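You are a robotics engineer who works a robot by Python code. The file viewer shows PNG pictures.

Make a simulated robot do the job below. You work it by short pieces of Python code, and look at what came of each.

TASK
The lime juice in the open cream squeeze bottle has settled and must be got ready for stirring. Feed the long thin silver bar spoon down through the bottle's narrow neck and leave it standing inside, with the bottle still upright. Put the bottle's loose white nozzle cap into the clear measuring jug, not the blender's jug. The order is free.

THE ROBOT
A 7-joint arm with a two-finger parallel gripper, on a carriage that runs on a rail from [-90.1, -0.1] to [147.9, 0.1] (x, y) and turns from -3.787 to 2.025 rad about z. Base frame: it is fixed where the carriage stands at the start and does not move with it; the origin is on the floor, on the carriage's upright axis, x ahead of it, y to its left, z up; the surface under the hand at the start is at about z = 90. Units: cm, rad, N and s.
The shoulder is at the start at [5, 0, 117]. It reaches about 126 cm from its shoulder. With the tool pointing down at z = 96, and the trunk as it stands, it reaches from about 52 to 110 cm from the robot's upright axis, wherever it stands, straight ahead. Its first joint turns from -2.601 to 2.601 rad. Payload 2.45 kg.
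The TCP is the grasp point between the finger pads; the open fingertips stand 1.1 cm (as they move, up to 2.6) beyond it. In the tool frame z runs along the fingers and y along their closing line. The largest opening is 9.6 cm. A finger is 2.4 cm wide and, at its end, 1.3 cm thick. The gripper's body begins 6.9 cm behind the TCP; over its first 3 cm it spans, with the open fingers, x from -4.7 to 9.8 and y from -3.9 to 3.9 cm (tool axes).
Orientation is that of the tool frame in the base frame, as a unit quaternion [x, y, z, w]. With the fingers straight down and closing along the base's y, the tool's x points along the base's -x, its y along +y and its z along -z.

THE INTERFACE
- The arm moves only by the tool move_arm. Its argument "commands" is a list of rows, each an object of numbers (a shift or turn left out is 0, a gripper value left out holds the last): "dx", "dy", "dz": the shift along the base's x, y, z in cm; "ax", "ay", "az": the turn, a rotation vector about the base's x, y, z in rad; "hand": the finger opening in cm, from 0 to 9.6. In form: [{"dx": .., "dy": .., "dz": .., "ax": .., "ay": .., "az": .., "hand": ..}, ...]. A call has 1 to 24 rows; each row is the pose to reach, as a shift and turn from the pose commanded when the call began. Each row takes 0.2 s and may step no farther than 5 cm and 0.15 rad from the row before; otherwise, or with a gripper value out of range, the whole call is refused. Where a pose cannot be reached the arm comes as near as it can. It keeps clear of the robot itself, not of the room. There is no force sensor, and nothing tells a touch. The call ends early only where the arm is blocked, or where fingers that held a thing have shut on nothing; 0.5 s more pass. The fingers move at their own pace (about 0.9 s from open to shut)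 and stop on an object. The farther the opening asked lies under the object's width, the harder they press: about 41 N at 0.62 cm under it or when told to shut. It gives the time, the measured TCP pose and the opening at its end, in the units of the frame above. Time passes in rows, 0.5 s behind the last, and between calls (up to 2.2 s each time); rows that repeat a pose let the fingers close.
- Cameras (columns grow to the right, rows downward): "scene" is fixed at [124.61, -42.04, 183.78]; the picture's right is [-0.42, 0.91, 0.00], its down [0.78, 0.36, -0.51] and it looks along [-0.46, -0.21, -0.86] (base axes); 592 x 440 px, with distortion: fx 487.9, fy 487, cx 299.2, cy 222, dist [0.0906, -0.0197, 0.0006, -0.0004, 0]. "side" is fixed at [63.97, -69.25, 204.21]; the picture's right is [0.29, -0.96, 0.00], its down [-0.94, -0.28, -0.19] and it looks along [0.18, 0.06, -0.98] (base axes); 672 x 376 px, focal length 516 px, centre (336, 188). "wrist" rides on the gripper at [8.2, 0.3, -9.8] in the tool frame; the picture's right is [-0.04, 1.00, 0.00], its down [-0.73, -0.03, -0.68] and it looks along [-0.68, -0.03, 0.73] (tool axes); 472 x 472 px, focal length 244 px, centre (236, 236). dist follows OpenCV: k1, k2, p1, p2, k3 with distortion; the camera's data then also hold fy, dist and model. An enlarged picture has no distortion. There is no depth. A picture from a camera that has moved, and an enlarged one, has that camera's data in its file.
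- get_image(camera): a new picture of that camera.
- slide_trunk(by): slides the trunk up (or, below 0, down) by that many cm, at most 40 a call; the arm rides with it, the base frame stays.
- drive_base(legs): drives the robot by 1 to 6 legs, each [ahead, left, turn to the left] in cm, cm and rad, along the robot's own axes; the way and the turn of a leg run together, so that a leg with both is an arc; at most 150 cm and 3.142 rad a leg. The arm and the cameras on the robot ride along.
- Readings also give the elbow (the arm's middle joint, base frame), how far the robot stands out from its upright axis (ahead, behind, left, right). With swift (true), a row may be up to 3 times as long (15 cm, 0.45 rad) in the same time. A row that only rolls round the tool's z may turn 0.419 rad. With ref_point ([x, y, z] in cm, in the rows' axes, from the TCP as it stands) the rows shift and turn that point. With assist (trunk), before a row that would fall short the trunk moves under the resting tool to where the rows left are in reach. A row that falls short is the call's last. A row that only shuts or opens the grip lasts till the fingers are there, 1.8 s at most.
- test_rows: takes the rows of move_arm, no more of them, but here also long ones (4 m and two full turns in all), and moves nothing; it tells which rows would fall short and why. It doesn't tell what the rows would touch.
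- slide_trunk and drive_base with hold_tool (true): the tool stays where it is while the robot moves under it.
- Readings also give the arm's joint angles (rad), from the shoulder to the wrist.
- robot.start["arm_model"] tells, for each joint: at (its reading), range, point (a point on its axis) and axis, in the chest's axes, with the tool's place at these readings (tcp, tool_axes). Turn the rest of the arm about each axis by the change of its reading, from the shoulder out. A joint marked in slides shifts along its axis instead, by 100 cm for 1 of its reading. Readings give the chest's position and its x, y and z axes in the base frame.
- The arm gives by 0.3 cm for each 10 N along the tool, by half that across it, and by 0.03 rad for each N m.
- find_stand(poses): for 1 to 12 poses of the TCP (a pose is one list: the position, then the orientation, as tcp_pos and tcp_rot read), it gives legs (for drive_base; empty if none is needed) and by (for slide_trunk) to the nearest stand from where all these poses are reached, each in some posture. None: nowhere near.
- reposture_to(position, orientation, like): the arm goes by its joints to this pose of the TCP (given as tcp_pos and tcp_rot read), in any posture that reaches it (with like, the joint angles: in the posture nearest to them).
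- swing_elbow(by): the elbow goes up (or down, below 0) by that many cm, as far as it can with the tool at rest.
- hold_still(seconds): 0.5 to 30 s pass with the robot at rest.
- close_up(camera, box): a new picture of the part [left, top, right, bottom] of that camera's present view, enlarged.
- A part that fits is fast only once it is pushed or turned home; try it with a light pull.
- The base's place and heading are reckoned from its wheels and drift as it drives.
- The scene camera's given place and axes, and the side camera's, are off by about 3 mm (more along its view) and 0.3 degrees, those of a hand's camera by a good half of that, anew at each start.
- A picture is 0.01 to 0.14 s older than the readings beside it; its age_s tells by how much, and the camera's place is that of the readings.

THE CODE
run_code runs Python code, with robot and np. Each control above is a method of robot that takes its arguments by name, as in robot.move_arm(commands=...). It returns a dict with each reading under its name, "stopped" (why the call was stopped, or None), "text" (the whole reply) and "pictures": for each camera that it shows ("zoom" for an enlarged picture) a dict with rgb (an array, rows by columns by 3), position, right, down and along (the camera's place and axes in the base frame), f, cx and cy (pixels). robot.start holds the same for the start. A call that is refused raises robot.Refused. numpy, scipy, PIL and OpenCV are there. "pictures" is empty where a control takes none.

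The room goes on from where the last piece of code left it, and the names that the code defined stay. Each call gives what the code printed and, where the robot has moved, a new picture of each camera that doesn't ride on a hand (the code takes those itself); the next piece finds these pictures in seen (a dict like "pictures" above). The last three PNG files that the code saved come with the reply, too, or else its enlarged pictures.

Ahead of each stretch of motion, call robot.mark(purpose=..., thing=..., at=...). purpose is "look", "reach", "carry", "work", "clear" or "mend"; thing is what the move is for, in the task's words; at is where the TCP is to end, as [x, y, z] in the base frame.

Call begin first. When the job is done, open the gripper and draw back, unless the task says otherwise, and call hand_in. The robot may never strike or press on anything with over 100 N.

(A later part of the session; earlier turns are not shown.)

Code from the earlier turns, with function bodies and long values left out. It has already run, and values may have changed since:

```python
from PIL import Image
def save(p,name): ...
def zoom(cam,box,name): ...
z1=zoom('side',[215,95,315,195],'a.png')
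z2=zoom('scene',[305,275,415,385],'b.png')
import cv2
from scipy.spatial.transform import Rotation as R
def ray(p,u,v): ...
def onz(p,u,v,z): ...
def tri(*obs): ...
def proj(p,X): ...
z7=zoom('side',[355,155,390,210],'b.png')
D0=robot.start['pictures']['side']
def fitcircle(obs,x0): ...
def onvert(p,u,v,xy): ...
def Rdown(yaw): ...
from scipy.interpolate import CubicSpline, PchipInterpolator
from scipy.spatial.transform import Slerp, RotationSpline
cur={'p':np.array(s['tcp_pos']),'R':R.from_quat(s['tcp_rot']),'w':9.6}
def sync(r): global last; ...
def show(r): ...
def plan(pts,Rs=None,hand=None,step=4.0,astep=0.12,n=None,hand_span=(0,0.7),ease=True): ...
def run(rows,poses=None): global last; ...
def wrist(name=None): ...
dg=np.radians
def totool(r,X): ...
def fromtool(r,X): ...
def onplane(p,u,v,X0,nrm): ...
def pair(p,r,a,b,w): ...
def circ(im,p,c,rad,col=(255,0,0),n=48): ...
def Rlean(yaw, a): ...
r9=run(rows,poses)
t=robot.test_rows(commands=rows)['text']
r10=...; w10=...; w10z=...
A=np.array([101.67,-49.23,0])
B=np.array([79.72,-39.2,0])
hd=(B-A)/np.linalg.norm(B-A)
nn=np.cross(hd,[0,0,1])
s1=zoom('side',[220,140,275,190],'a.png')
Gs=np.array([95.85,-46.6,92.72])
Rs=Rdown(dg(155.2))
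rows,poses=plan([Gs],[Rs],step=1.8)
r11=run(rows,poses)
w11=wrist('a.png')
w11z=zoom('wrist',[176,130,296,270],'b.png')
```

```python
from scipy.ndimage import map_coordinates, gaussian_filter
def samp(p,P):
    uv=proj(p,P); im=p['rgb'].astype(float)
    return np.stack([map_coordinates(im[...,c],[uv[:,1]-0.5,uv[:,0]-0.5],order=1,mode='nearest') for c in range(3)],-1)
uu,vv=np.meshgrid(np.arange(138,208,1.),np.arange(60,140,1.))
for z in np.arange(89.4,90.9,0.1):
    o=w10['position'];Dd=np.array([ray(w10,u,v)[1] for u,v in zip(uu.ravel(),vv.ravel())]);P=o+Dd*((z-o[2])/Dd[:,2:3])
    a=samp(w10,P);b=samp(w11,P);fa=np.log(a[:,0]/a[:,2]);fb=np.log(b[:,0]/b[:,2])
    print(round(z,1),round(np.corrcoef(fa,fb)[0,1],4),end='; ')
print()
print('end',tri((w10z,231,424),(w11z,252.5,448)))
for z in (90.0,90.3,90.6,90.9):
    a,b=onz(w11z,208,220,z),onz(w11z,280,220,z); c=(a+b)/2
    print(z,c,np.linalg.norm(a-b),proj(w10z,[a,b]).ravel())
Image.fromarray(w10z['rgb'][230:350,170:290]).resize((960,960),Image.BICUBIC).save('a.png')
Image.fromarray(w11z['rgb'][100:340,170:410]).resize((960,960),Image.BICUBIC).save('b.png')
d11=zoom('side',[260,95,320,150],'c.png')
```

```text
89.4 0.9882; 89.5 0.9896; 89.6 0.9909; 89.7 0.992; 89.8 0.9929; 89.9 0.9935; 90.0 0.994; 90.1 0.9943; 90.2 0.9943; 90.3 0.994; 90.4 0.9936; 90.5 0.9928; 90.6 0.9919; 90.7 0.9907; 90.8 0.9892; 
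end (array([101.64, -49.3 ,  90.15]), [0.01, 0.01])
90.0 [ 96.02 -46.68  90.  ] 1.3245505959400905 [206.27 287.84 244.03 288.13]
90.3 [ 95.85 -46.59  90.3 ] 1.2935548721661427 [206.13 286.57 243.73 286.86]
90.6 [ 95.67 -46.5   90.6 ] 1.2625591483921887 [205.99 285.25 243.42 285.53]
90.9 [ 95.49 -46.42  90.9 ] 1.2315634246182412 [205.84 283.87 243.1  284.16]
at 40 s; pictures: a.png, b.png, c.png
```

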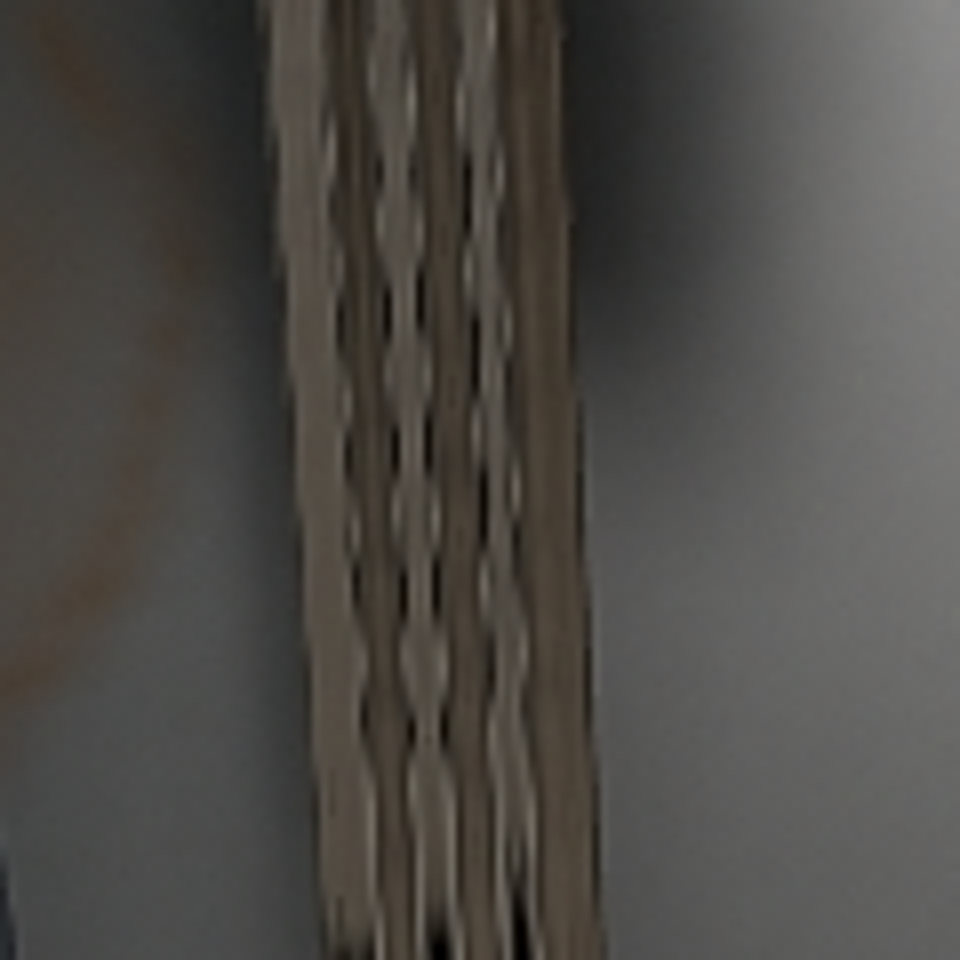

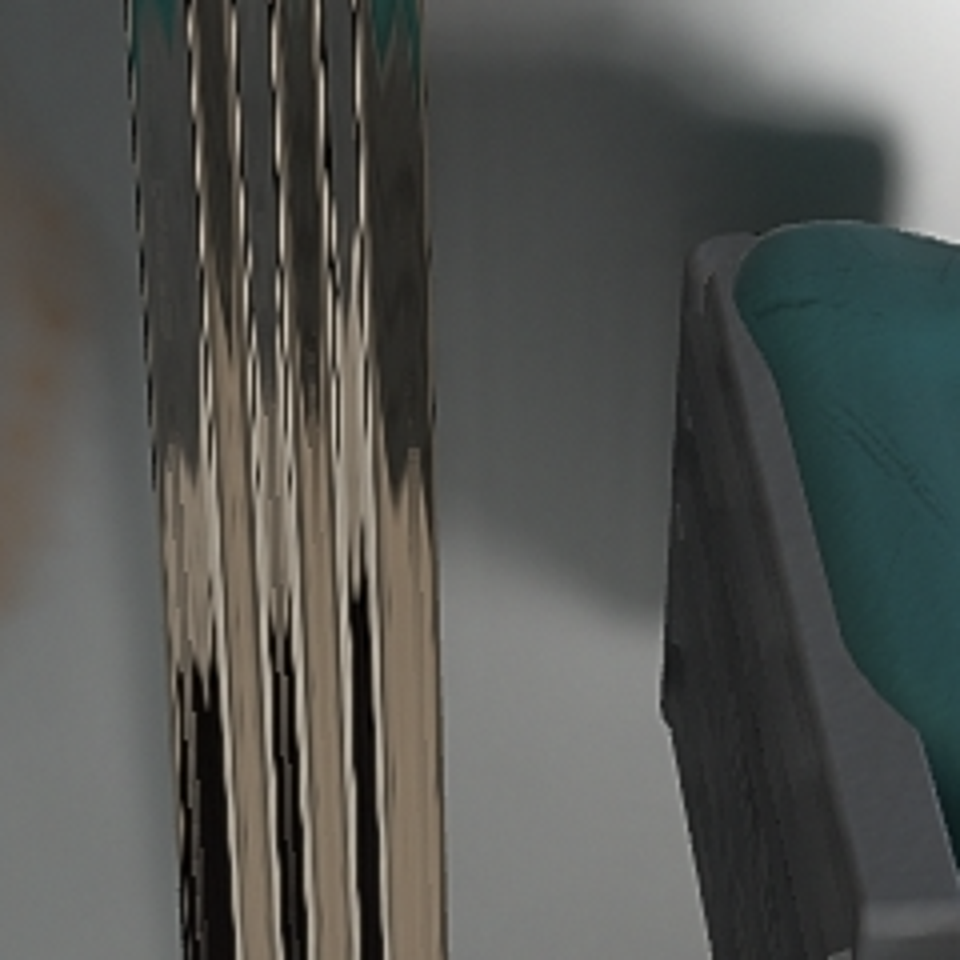

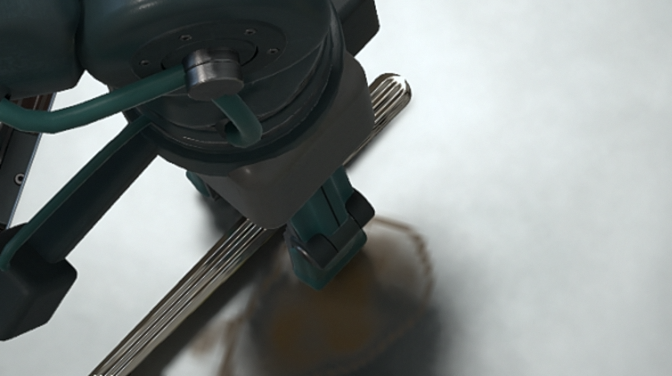

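```python
sync(r11)
d=dict(dx=-0.40,dy=0.33,dz=-0.42)
r12=run([d,d,{**d,'hand':0.0}]); sync(r12)
w12=wrist('a.png')
w12z=zoom('wrist',[176,130,296,270],'b.png')
d12=zoom('side',[215,95,315,195],'c.png')
```

```text
{'stopped': None, 'time': 41.6, 'tcp_pos': [95.43, -46.32, 92.58], 'tcp_rot': [0.216, 0.976, 0.0, 0.001], 'width': 1.23, 'joint angles': [1.061, 1.518, 0.035, 0.035, 0.0, -1.517, -0.642], 'robot x, y, heading': [65.12, 0.06, -0.017], 'chest position': [65.47, 0.12, 116.94]}
at 42 s; pictures: scene, side, a.png, b.png, c.png
```

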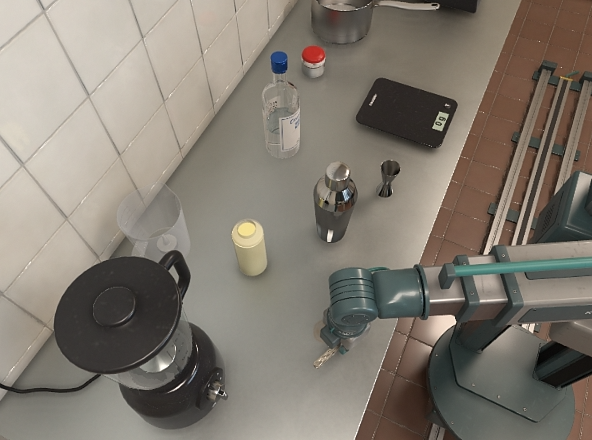

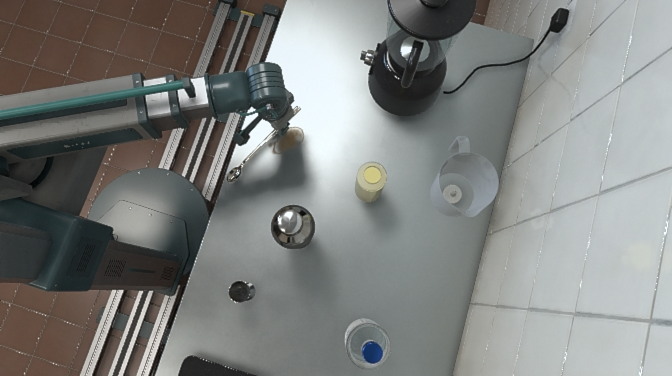

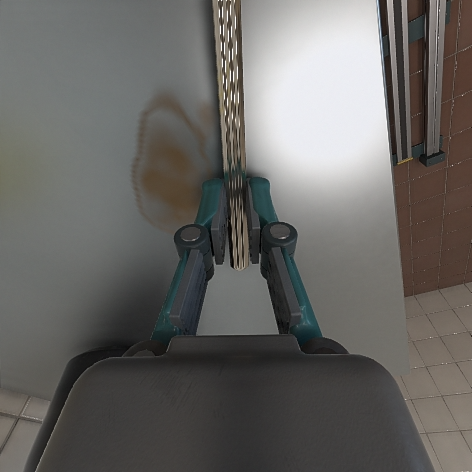

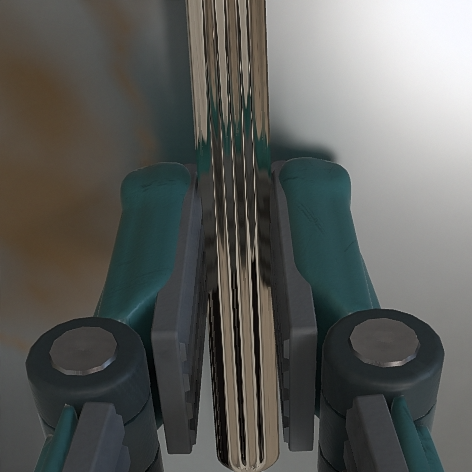

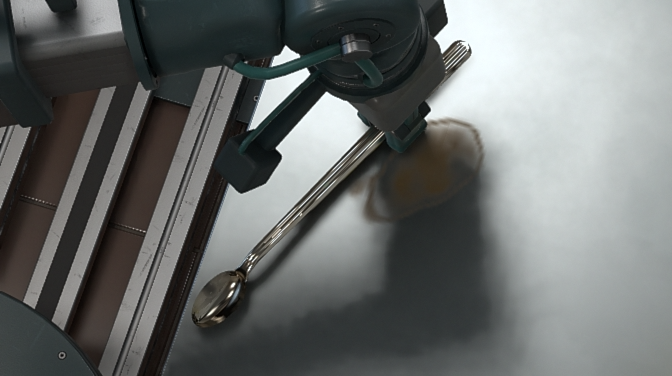

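```python
def Rhor(yaw):
    z=np.array([np.cos(yaw),np.sin(yaw),0]);x=np.array([0,0,-1.]);return R.from_matrix(np.c_[x,np.cross(z,x),z])
Rh=Rhor(dg(-100)); Mo=np.array([87.3,-69.75,105.2]); tipT=np.array([17.25,0,1.7])
def swing(p0,R0,p1,R1,n=19):
    W0=p0-R0.apply([0,0,21.66]);W1=p1-R1.apply([0,0,21.66]);sl=Slerp([0,1],R.concatenate([R0,R1]))
    w=np.ones(n);w[:2]=[.4,.8];w[-3:]=[.8,.55,.25];u=np.cumsum(w)/w.sum()
    fz=PchipInterpolator([0,.3,.68,1],[W0[2],128,132.5,W1[2]])
    rows=[];poses=[]
    for ui in np.clip(u,0,1):
        Rr=sl(ui);W=W0+(W1-W0)*ui;W[2]=fz(ui);p=W+Rr.apply([0,0,21.66]);a=(Rr*R0.inv()).as_rotvec();dp=p-p0
        rows.append({k:round(float(v),4) for k,v in dict(dx=dp[0],dy=dp[1],dz=dp[2],ax=a[0],ay=a[1],az=a[2]).items()});poses.append((p,Rr))
    return rows,poses
P1=Mo+[0,0,1.8]-Rh.apply(tipT)
robot.mark(purpose='carry',thing='bar spoon',at=[float(v) for v in P1])
rows,poses=plan([cur['p']+[0,0,5]],step=2.5)
r13=run(rows,poses)
w13=wrist('a.png')
w13z=zoom('wrist',[176,130,296,270],'b.png')
d13=zoom('side',[205,85,315,195],'c.png')
rows,poses=swing(cur['p'],cur['R'],P1,Rh)
pp=cur['p'];RR=cur['R']
for p,Rr in poses:
    t_=p+Rr.apply(tipT);print(p,t_,'shaker',round(np.hypot(t_[0]-73,t_[1]+58),1),'bottle',round(np.hypot(*(t_-Mo)[:2]),1),round(np.linalg.norm(p-pp),1),round((Rr*RR.inv()).magnitude(),3));pp=p;RR=Rr
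print(robot.test_rows(commands=rows)['text'])
```

```text
{'stopped': None, 'time': 43.2, 'tcp_pos': [95.48, -46.33, 97.47], 'tcp_rot': [0.216, 0.976, 0.0, 0.001], 'width': 1.23, 'joint angles': [1.059, 1.609, 0.033, 0.033, 0.002, -1.607, -0.641], 'robot x, y, heading': [65.12, 0.06, -0.017], 'chest position': [65.48, 0.1, 116.94]}
[ 95.72 -47.1   98.47] [ 80.3  -39.51  96.19] shaker 19.9 bottle 31.0 1.2 0.046
[ 96.24 -48.67 100.3 ] [ 81.31 -40.55  96.91] shaker 19.3 bottle 29.8 2.5 0.093
[ 96.78 -50.67 102.63] [ 82.54 -42.03  97.84] shaker 18.6 bottle 28.1 3.1 0.116
[ 97.18 -52.66 104.95] [ 83.72 -43.67  98.75] shaker 17.9 bottle 26.3 3.1 0.116
[ 97.42 -54.63 107.2 ] [ 84.83 -45.46  99.6 ] shaker 17.2 bottle 24.4 3.0 0.116
[ 97.51 -56.56 109.31] [ 85.86 -47.37 100.35] shaker 16.7 bottle 22.4 2.9 0.116
[ 97.44 -58.4  111.46] [ 86.78 -49.39 101.18] shaker 16.3 bottle 20.4 2.8 0.116
[ 97.21 -60.14 113.72] [ 87.58 -51.47 102.2 ] shaker 16.0 bottle 18.3 2.9 0.116
[ 96.82 -61.76 116.03] [ 88.25 -53.61 103.35] shaker 15.9 bottle 16.2 2.8 0.116
[ 96.26 -63.24 118.3 ] [ 88.78 -55.76 104.57] shaker 15.9 bottle 14.1 2.8 0.116
[ 95.55 -64.55 120.46] [ 89.14 -57.89 105.79] shaker 16.1 bottle 12.0 2.6 0.116
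[ 94.69 -65.67 122.42] [ 89.35 -59.99 106.94] shaker 16.5 bottle 10.0 2.4 0.116
[ 93.69 -66.6  124.  ] [ 89.38 -62.02 107.85] shaker 16.9 bottle 8.0 2.1 0.116
[ 92.56 -67.32 124.94] [ 89.24 -63.95 108.27] shaker 17.3 bottle 6.1 1.6 0.116
[ 91.31 -67.83 125.32] [ 88.93 -65.77 108.28] shaker 17.7 bottle 4.3 1.4 0.116
[ 89.95 -68.11 125.22] [ 88.44 -67.44 107.96] shaker 18.1 bottle 2.6 1.4 0.116
[ 88.8  -68.16 124.84] [ 87.92 -68.65 107.54] shaker 18.3 bottle 1.3 1.2 0.093
[ 87.98 -68.12 124.46] [ 87.51 -69.42 107.18] shaker 18.5 bottle 0.4 0.9 0.064
[ 87.6  -68.08 124.25] [ 87.3  -69.75 107.  ] shaker 18.5 bottle 0.0 0.4 0.029
every row is in reach
at 43 s; pictures: scene, side, a.png, b.png, c.png
```

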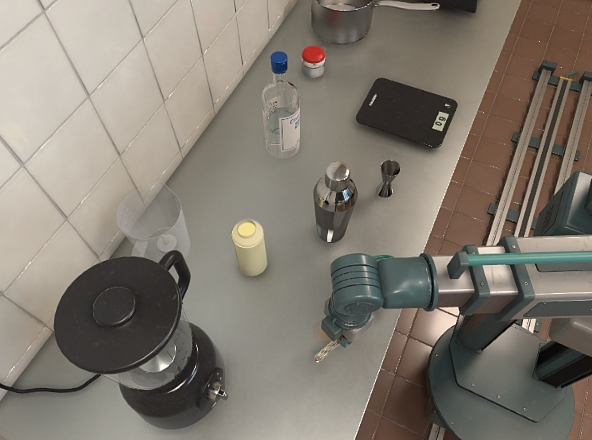

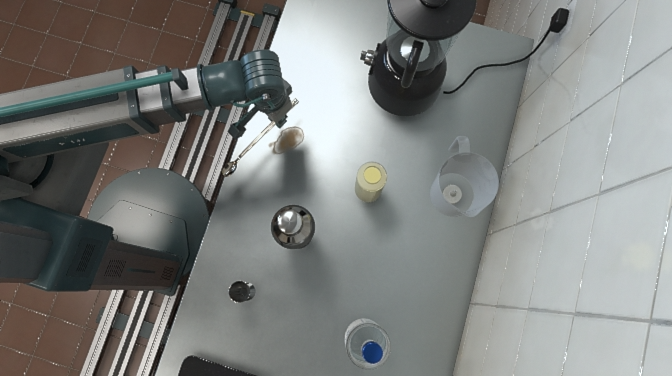

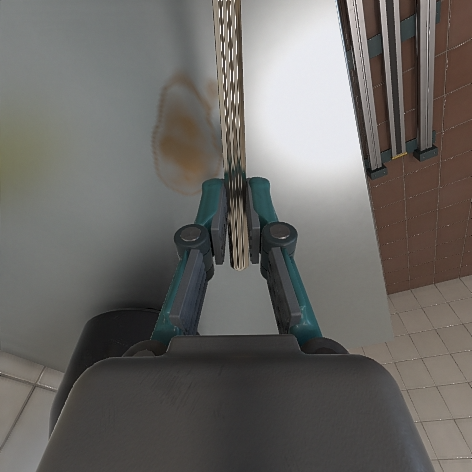

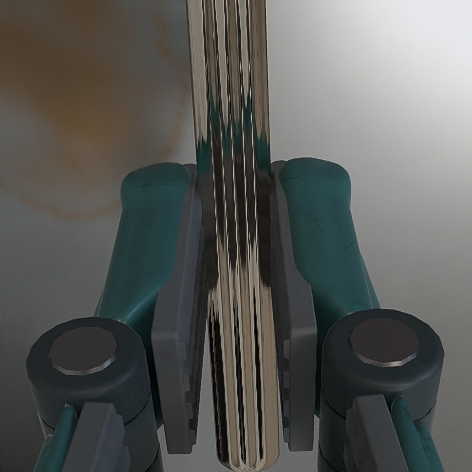

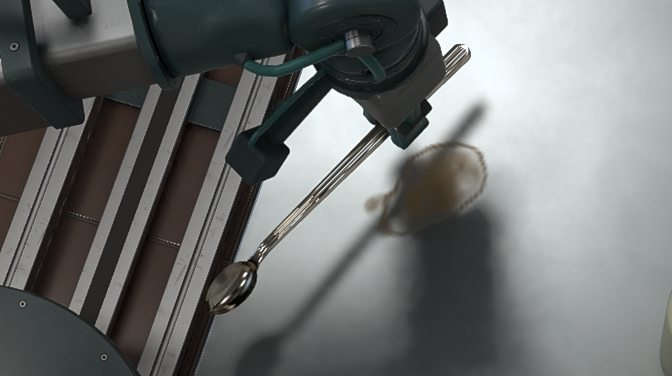

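```python
n=len(rows)
for i,row in enumerate(rows):
    off=-3.8*np.sin(np.pi*(i+1)/n)**2
    row['dx']=round(row['dx']+off,4); poses[i]=(poses[i][0]+[off,0,0],poses[i][1])
E=np.array([p+Rr.apply([-6.9,0,2.4]) for p,Rr in poses]);T=np.array([p+Rr.apply(tipT) for p,Rr in poses])
hp=np.array([[101.5,-71.4,z] for z in np.arange(106,124,1.)])
cl=min(np.linalg.norm(e-hp,axis=1).min() for e in E); cs=np.hypot(T[:,0]-73,T[:,1]+58).min(); print(cl,cs)
t=robot.test_rows(commands=rows)['text'];print(t)
if 'every row' in t and cl>5 and cs>10:
    r14=run(rows,poses)
    w14=wrist('a.png')
    c14=zoom('scene',[205,170,290,255],'b.png')
    d14=zoom('side',[345,135,405,195],'c.png')
    for z in (c14,d14): print(z['f'],z['cx'],z['cy'])
```

```text
6.195258597269036 12.210549250833202
every row is in reach
{'stopped': None, 'time': 47.5, 'tcp_pos': [87.75, -68.15, 124.18], 'tcp_rot': [0.542, 0.456, -0.541, 0.453], 'width': 1.23, 'joint angles': [1.131, 1.71, 0.03, 0.03, -1.367, -0.613, 1.321], 'robot x, y, heading': [65.12, 0.06, -0.017], 'chest position': [65.48, 0.1, 116.94]}
2545.4 564.7 271.6
3236.9 91.6 332.1
at 48 s; pictures: scene, side, a.png, b.png, c.png
```

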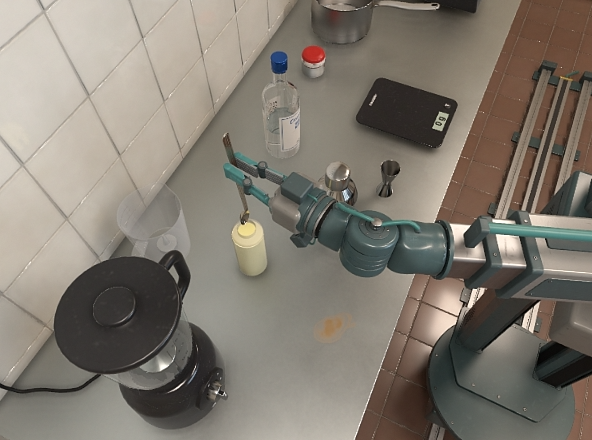

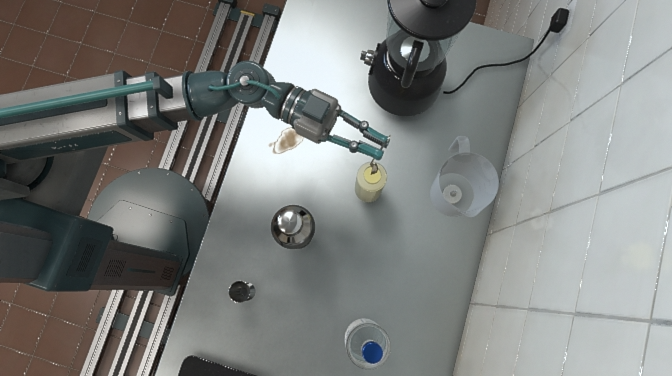

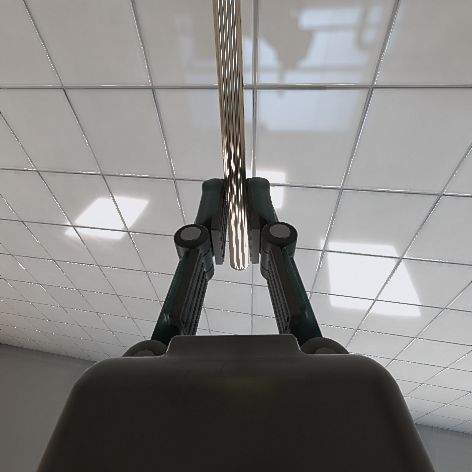

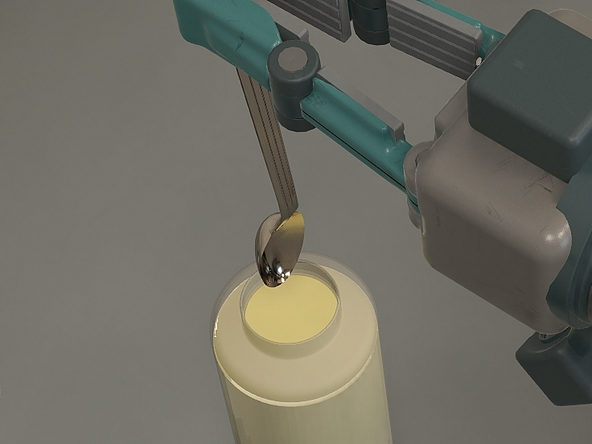

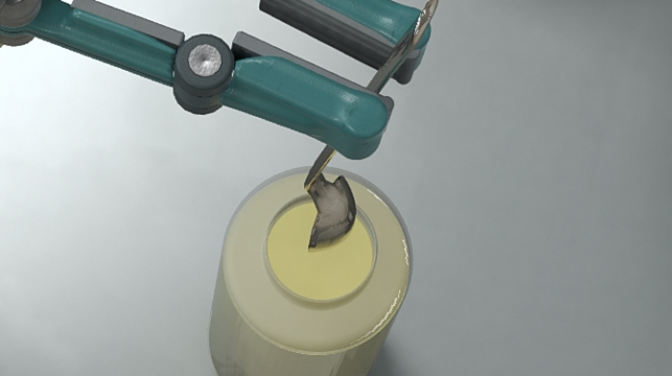

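```python
def big(p,box,k,name,pts=(),lines=()):
    x0,y0,x1,y1=box
    im=np.array(Image.fromarray(p['rgb'][y0:y1,x0:x1]).resize(((x1-x0)*k,(y1-y0)*k),Image.BICUBIC))
    for P,col in pts:
        for u,v in proj(p,P): cv2.circle(im,(int(round((u-x0)*k)),int(round((v-y0)*k))),2,col,-1)
    Image.fromarray(im).save(name)
# per-camera mouth centre at the rim's height gives each camera's own offset
mc=onz(c14,290.5,302,105.2); md=onz(d14,321.5,248,105.2); print(mc,md)
c14c={**c14,'position':c14['position']+(Mo-mc)}; d14c={**d14,'position':d14['position']+(Mo-md)}
t=np.linspace(0,2*np.pi,40,endpoint=False)
ring=np.c_[Mo[0]+1.8*np.cos(t),Mo[1]+1.8*np.sin(t),np.full(40,105.2)]
bowlT=np.c_[15.2+2.05*np.cos(t),1.25*np.sin(t),np.full(40,1.6)]
bowl=fromtool(r14,bowlT)
big(c14c,(220,180,360,360),6,'a.png',[(ring,(255,0,0)),(bowl,(0,255,255))])
big(d14c,(250,140,400,320),6,'b.png',[(ring,(255,0,0)),(bowl,(0,255,255))])
```

```text
[ 87.58 -69.98 105.2 ] [ 87.09 -69.83 105.2 ]
at 48 s; pictures: a.png, b.png
```

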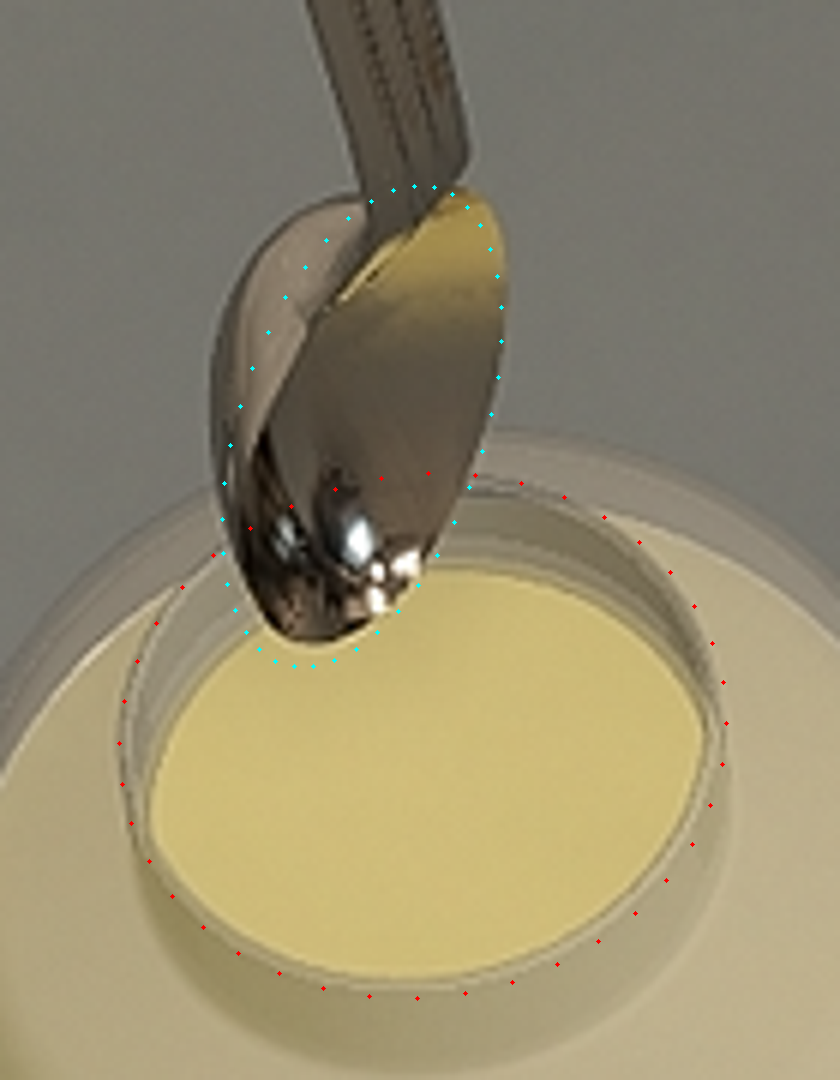

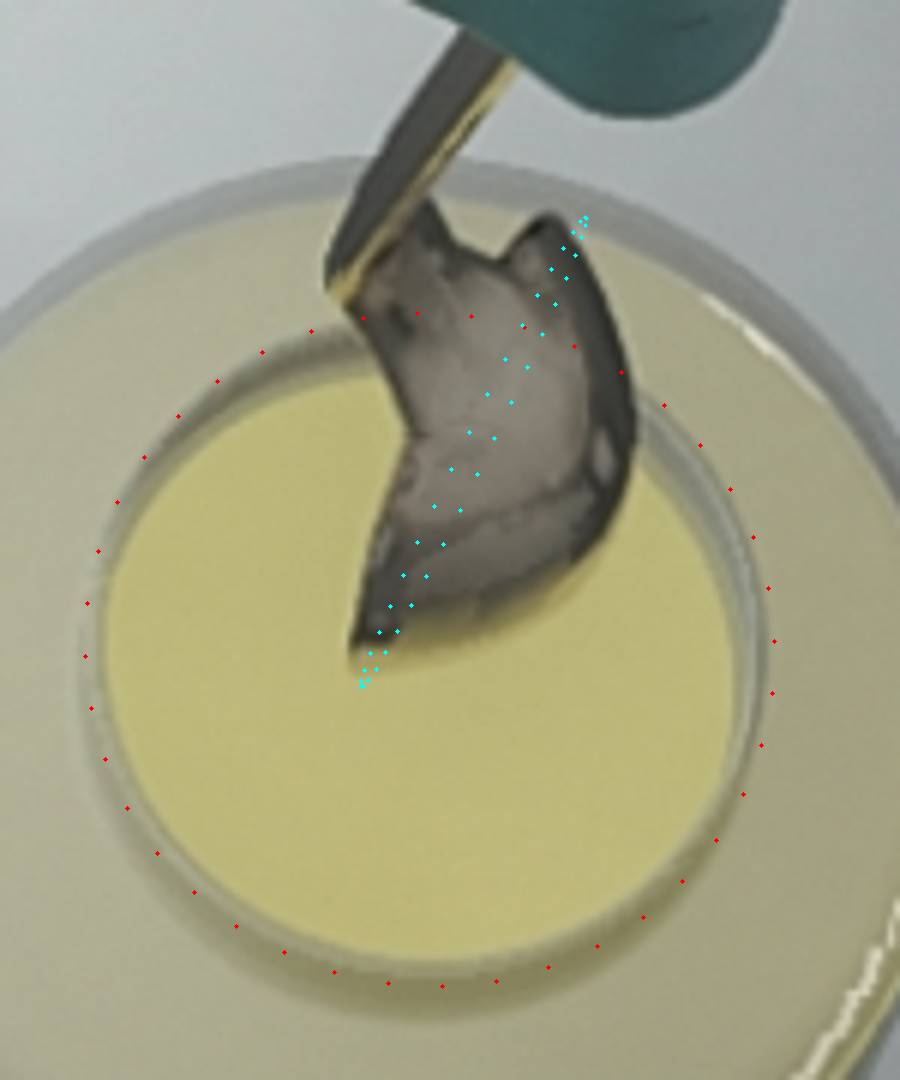

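```python
sync(r14)
bc=fromtool(r14,[15.2,0,1.55]); print(bc, fromtool(r14,tipT))
Pin=np.r_[(Mo-Rh.apply([15.2,0,1.55]))[:2],107.8]; print(Pin)
robot.mark(purpose='carry',thing='bar spoon',at=[float(v) for v in Pin])
rows,poses=plan([[Pin[0],Pin[1],122.6],[Pin[0],Pin[1],120.6]],[Rh,Rh],step=1.5)
r15=run(rows,poses)
c15=zoom('scene',[205,170,290,255],'b.png')
d15=zoom('side',[345,135,405,195],'c.png')
c15c={**c15,'position':c14c['position']}; d15c={**d15,'position':d14c['position']}
bowl=fromtool(r15,bowlT)
big(c15c,(220,220,360,380),6,'b.png',[(ring,(255,0,0)),(bowl,(0,255,255))])
big(d15c,(240,160,400,330),6,'c.png',[(ring,(255,0,0)),(bowl,(0,255,255))])
print(fromtool(r15,[15.2,0,1.55]))
```

```text
[ 87.46 -69.61 108.97] [ 87.43 -69.75 106.92]
[ 87.57 -68.22 107.8 ]
{'stopped': None, 'time': 48.9, 'tcp_pos': [87.45, -68.1, 120.52], 'tcp_rot': [-0.542, -0.456, 0.542, -0.453], 'width': 1.23, 'joint angles': [1.136, 1.639, 0.026, 0.026, -1.47, -0.597, 1.447], 'robot x, y, heading': [65.12, 0.06, -0.017], 'chest position': [65.48, 0.1, 116.94]}
[ 87.14 -69.58 105.32]
at 49 s; pictures: scene, side, b.png, c.png
```

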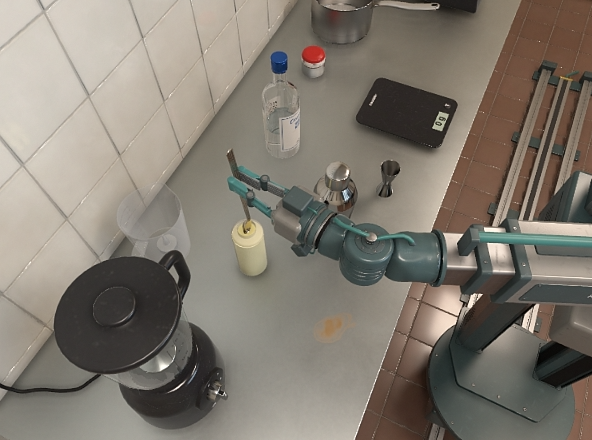

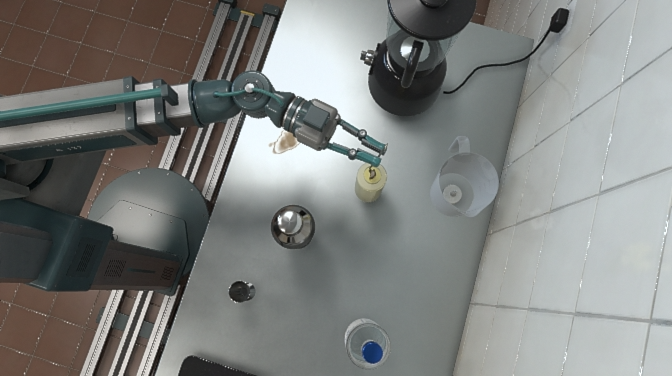

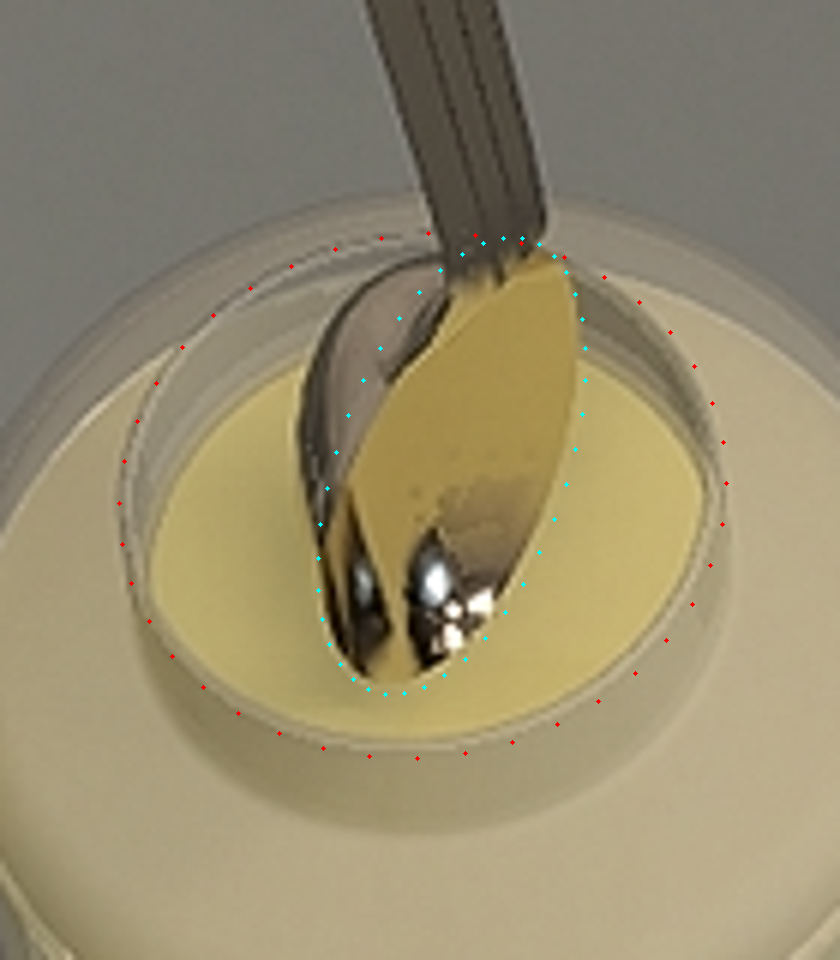

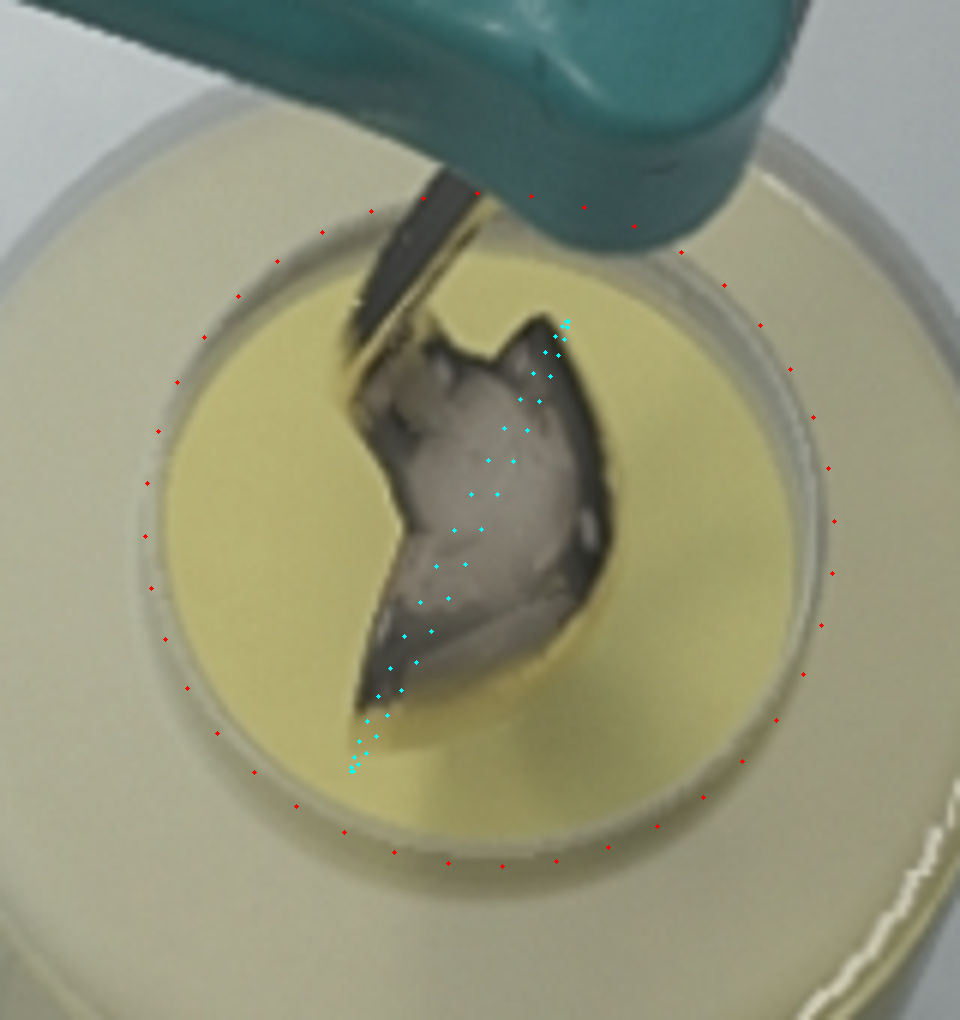

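```python
sync(r15)
robot.mark(purpose='carry',thing='bar spoon',at=[87.6,-67.9,107.65])
rows,poses=plan([[87.55,-68.2,116],[87.6,-67.9,107.65]],[Rh,Rh],step=1.8)
t=robot.test_rows(commands=rows)['text'];print(t)
if 'every row' in t:
    r16=run(rows,poses)
    w16=wrist('a.png')
    c16=zoom('scene',[200,180,310,290],'b.png')
    d16=zoom('side',[335,135,405,205],'c.png')
```

```text
every row is in reach
{'stopped': None, 'time': 51.8, 'tcp_pos': [87.56, -68.05, 107.84], 'tcp_rot': [-0.541, -0.453, 0.542, -0.456], 'width': 1.23, 'joint angles': [1.133, 1.389, 0.03, 0.03, -1.84, -0.621, 1.897], 'robot x, y, heading': [65.12, 0.06, -0.017], 'chest position': [65.48, 0.1, 116.94]}
at 52 s; pictures: scene, side, a.png, b.png, c.png
```

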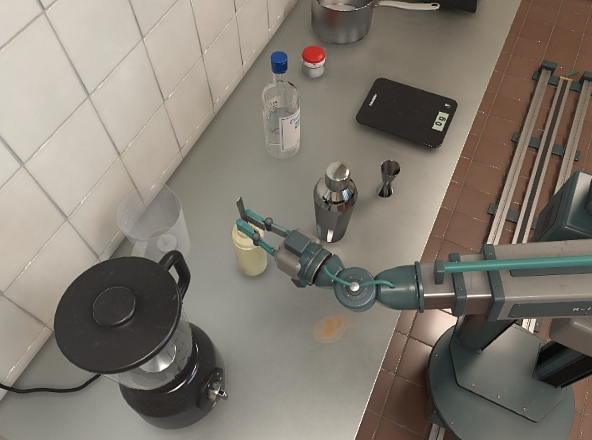

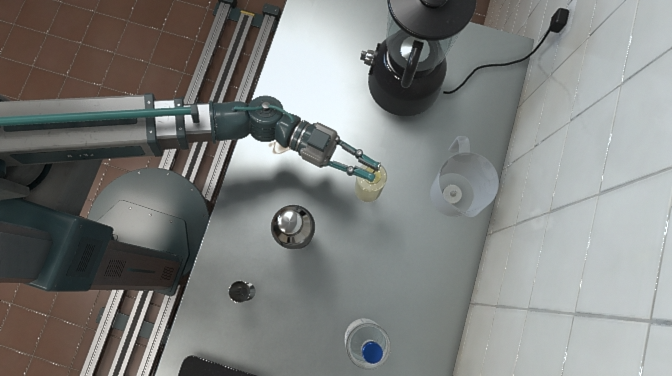

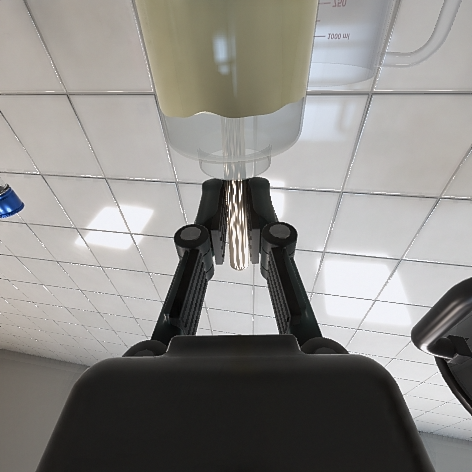

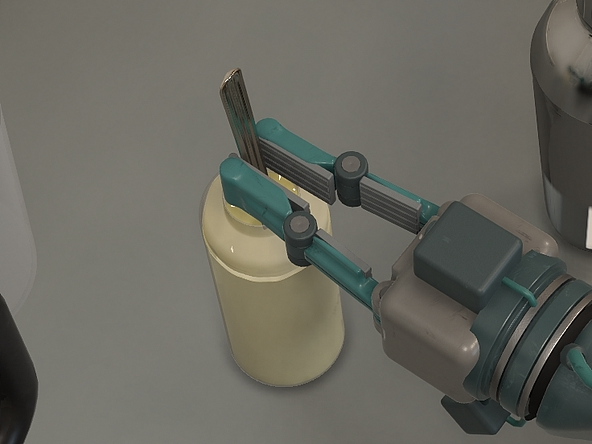

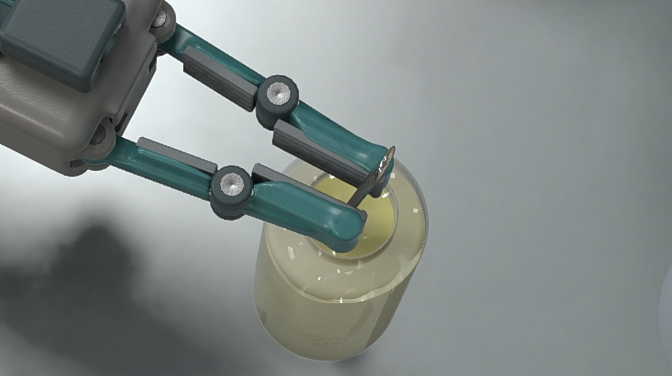

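```python
sync(r16)
robot.mark(purpose='clear',thing='bar spoon',at=[94,-59.8,117])
zt_=Rh.apply([0,0,1])
rows,poses=plan([cur['p']-zt_*5.0+[0,0,0.3],[94,-59.8,117]],[Rh,Rh],step=3.0)
pre=[dict(dz=-0.25),dict(dz=-0.25,hand=5.5)]
t=robot.test_rows(commands=pre+rows)['text'];print(t)
if 'every row' in t:
    r17=run(pre+rows,poses)
    w17=wrist('a.png')
    c17=zoom('scene',[105,165,305,300],'b.png')
    d17=zoom('side',[335,125,510,225],'c.png')
```

```text
would fall short: row 7, 8 (row 7: joint 3, 4 at its end (1 is at the shoulder); short by 0.9 cm and 0.0 rad; another posture of the arm reaches the last pose; with assist the robot looks for a place from which the rows are in reach)
at 52 s; pictures: scene, side
```

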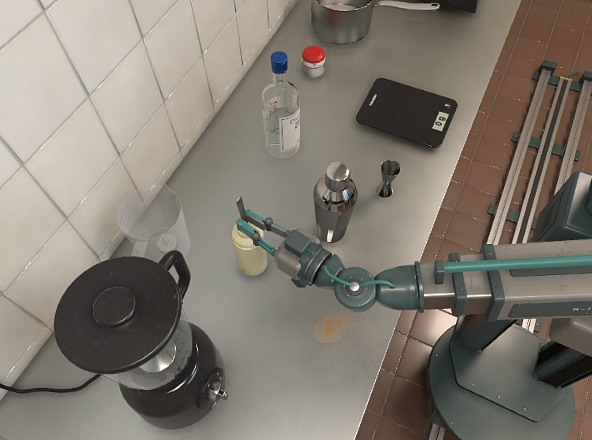

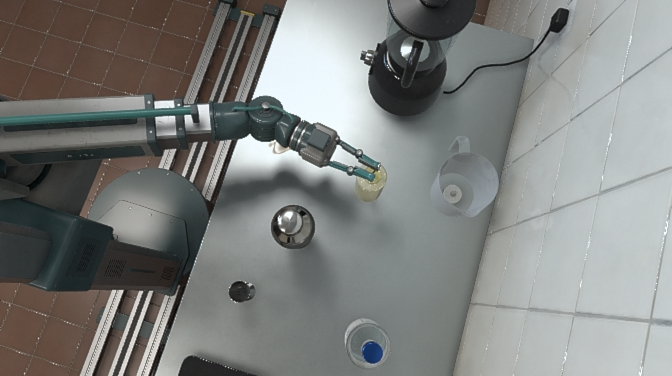

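```python
robot.mark(purpose='clear',thing='bar spoon',at=[92.5,-62.3,127])
rows,poses=plan([cur['p']-zt_*4.2+[0,0,0.3],[92.5,-62.3,127]],[Rh,Rh],step=3.2)
t=robot.test_rows(commands=pre+rows)['text'];print(t)
if 'every row' in t:
    r17=run(pre+rows,poses)
    w17=wrist('a.png')
    c17=zoom('scene',[105,165,305,300],'b.png')
    d17=zoom('side',[335,125,510,225],'c.png')
```

```text
every row is in reach
{'stopped': None, 'time': 55.4, 'tcp_pos': [92.44, -62.38, 126.75], 'tcp_rot': [0.542, 0.457, -0.541, 0.453], 'width': 5.53, 'joint angles': [0.993, 1.768, 0.017, 0.017, -1.353, -0.761, 1.274], 'robot x, y, heading': [65.12, 0.06, -0.017], 'chest position': [65.48, 0.11, 116.94]}
at 55 s; pictures: scene, side, a.png, b.png, c.png
```

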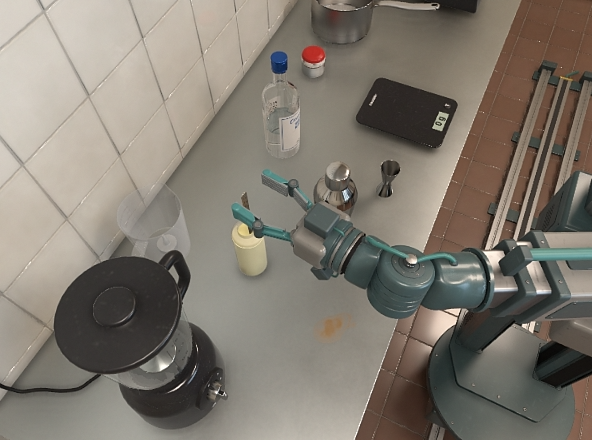

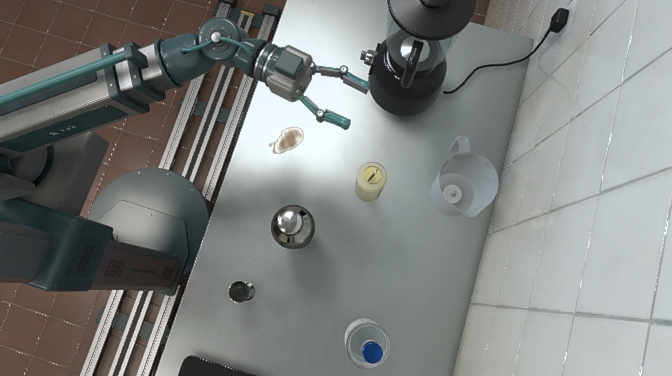

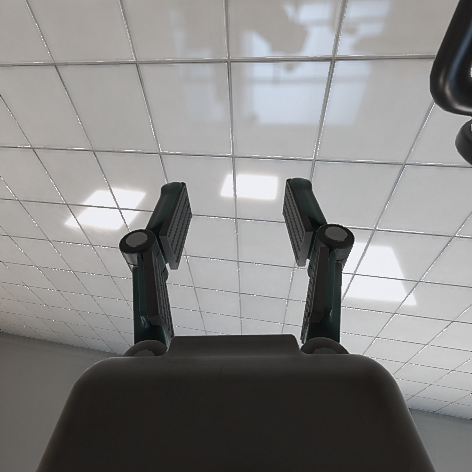

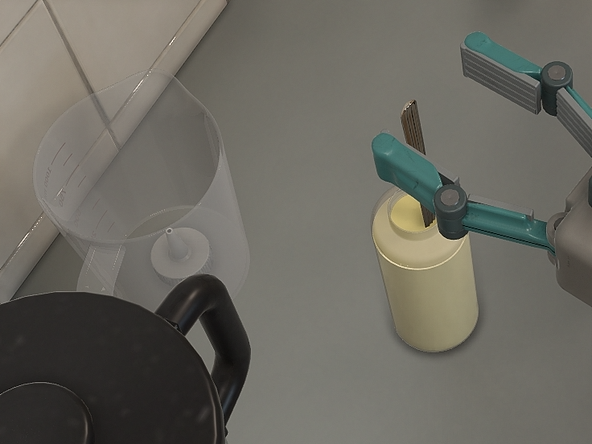

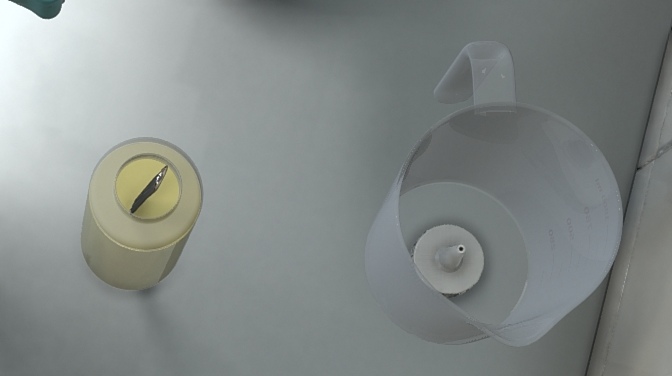

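```python
print('spoon top',tri((c17,409,104),(d17,162,173)))
print('mouth',onz(d17,147,187,105.2),'start',onz(z7,336,133.5,105.2))
a=np.hstack([D0['rgb'][:,150:560],seen['side']['rgb'][:,150:560]]);Image.fromarray(a).save('a.png')
```

```text
spoon top (array([ 85.87, -70.31, 114.17]), [0.13, 0.13])
mouth [ 87.04 -69.75 105.2 ] start [ 87.09 -69.79 105.2 ]
at 55 s; pictures: a.png
```

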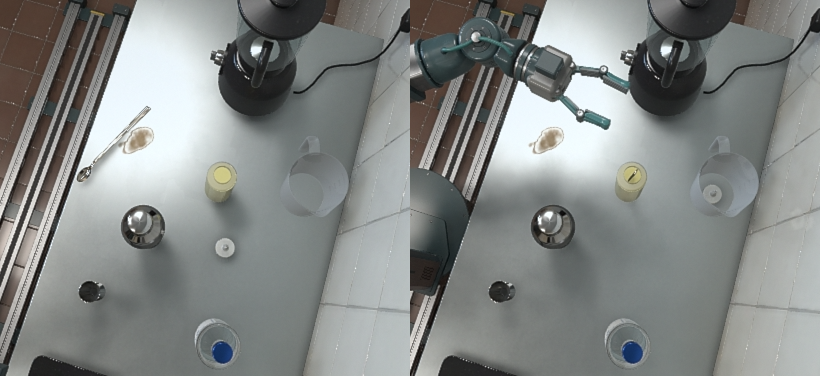

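Request:
hand_in()

```text
Handed in.
```

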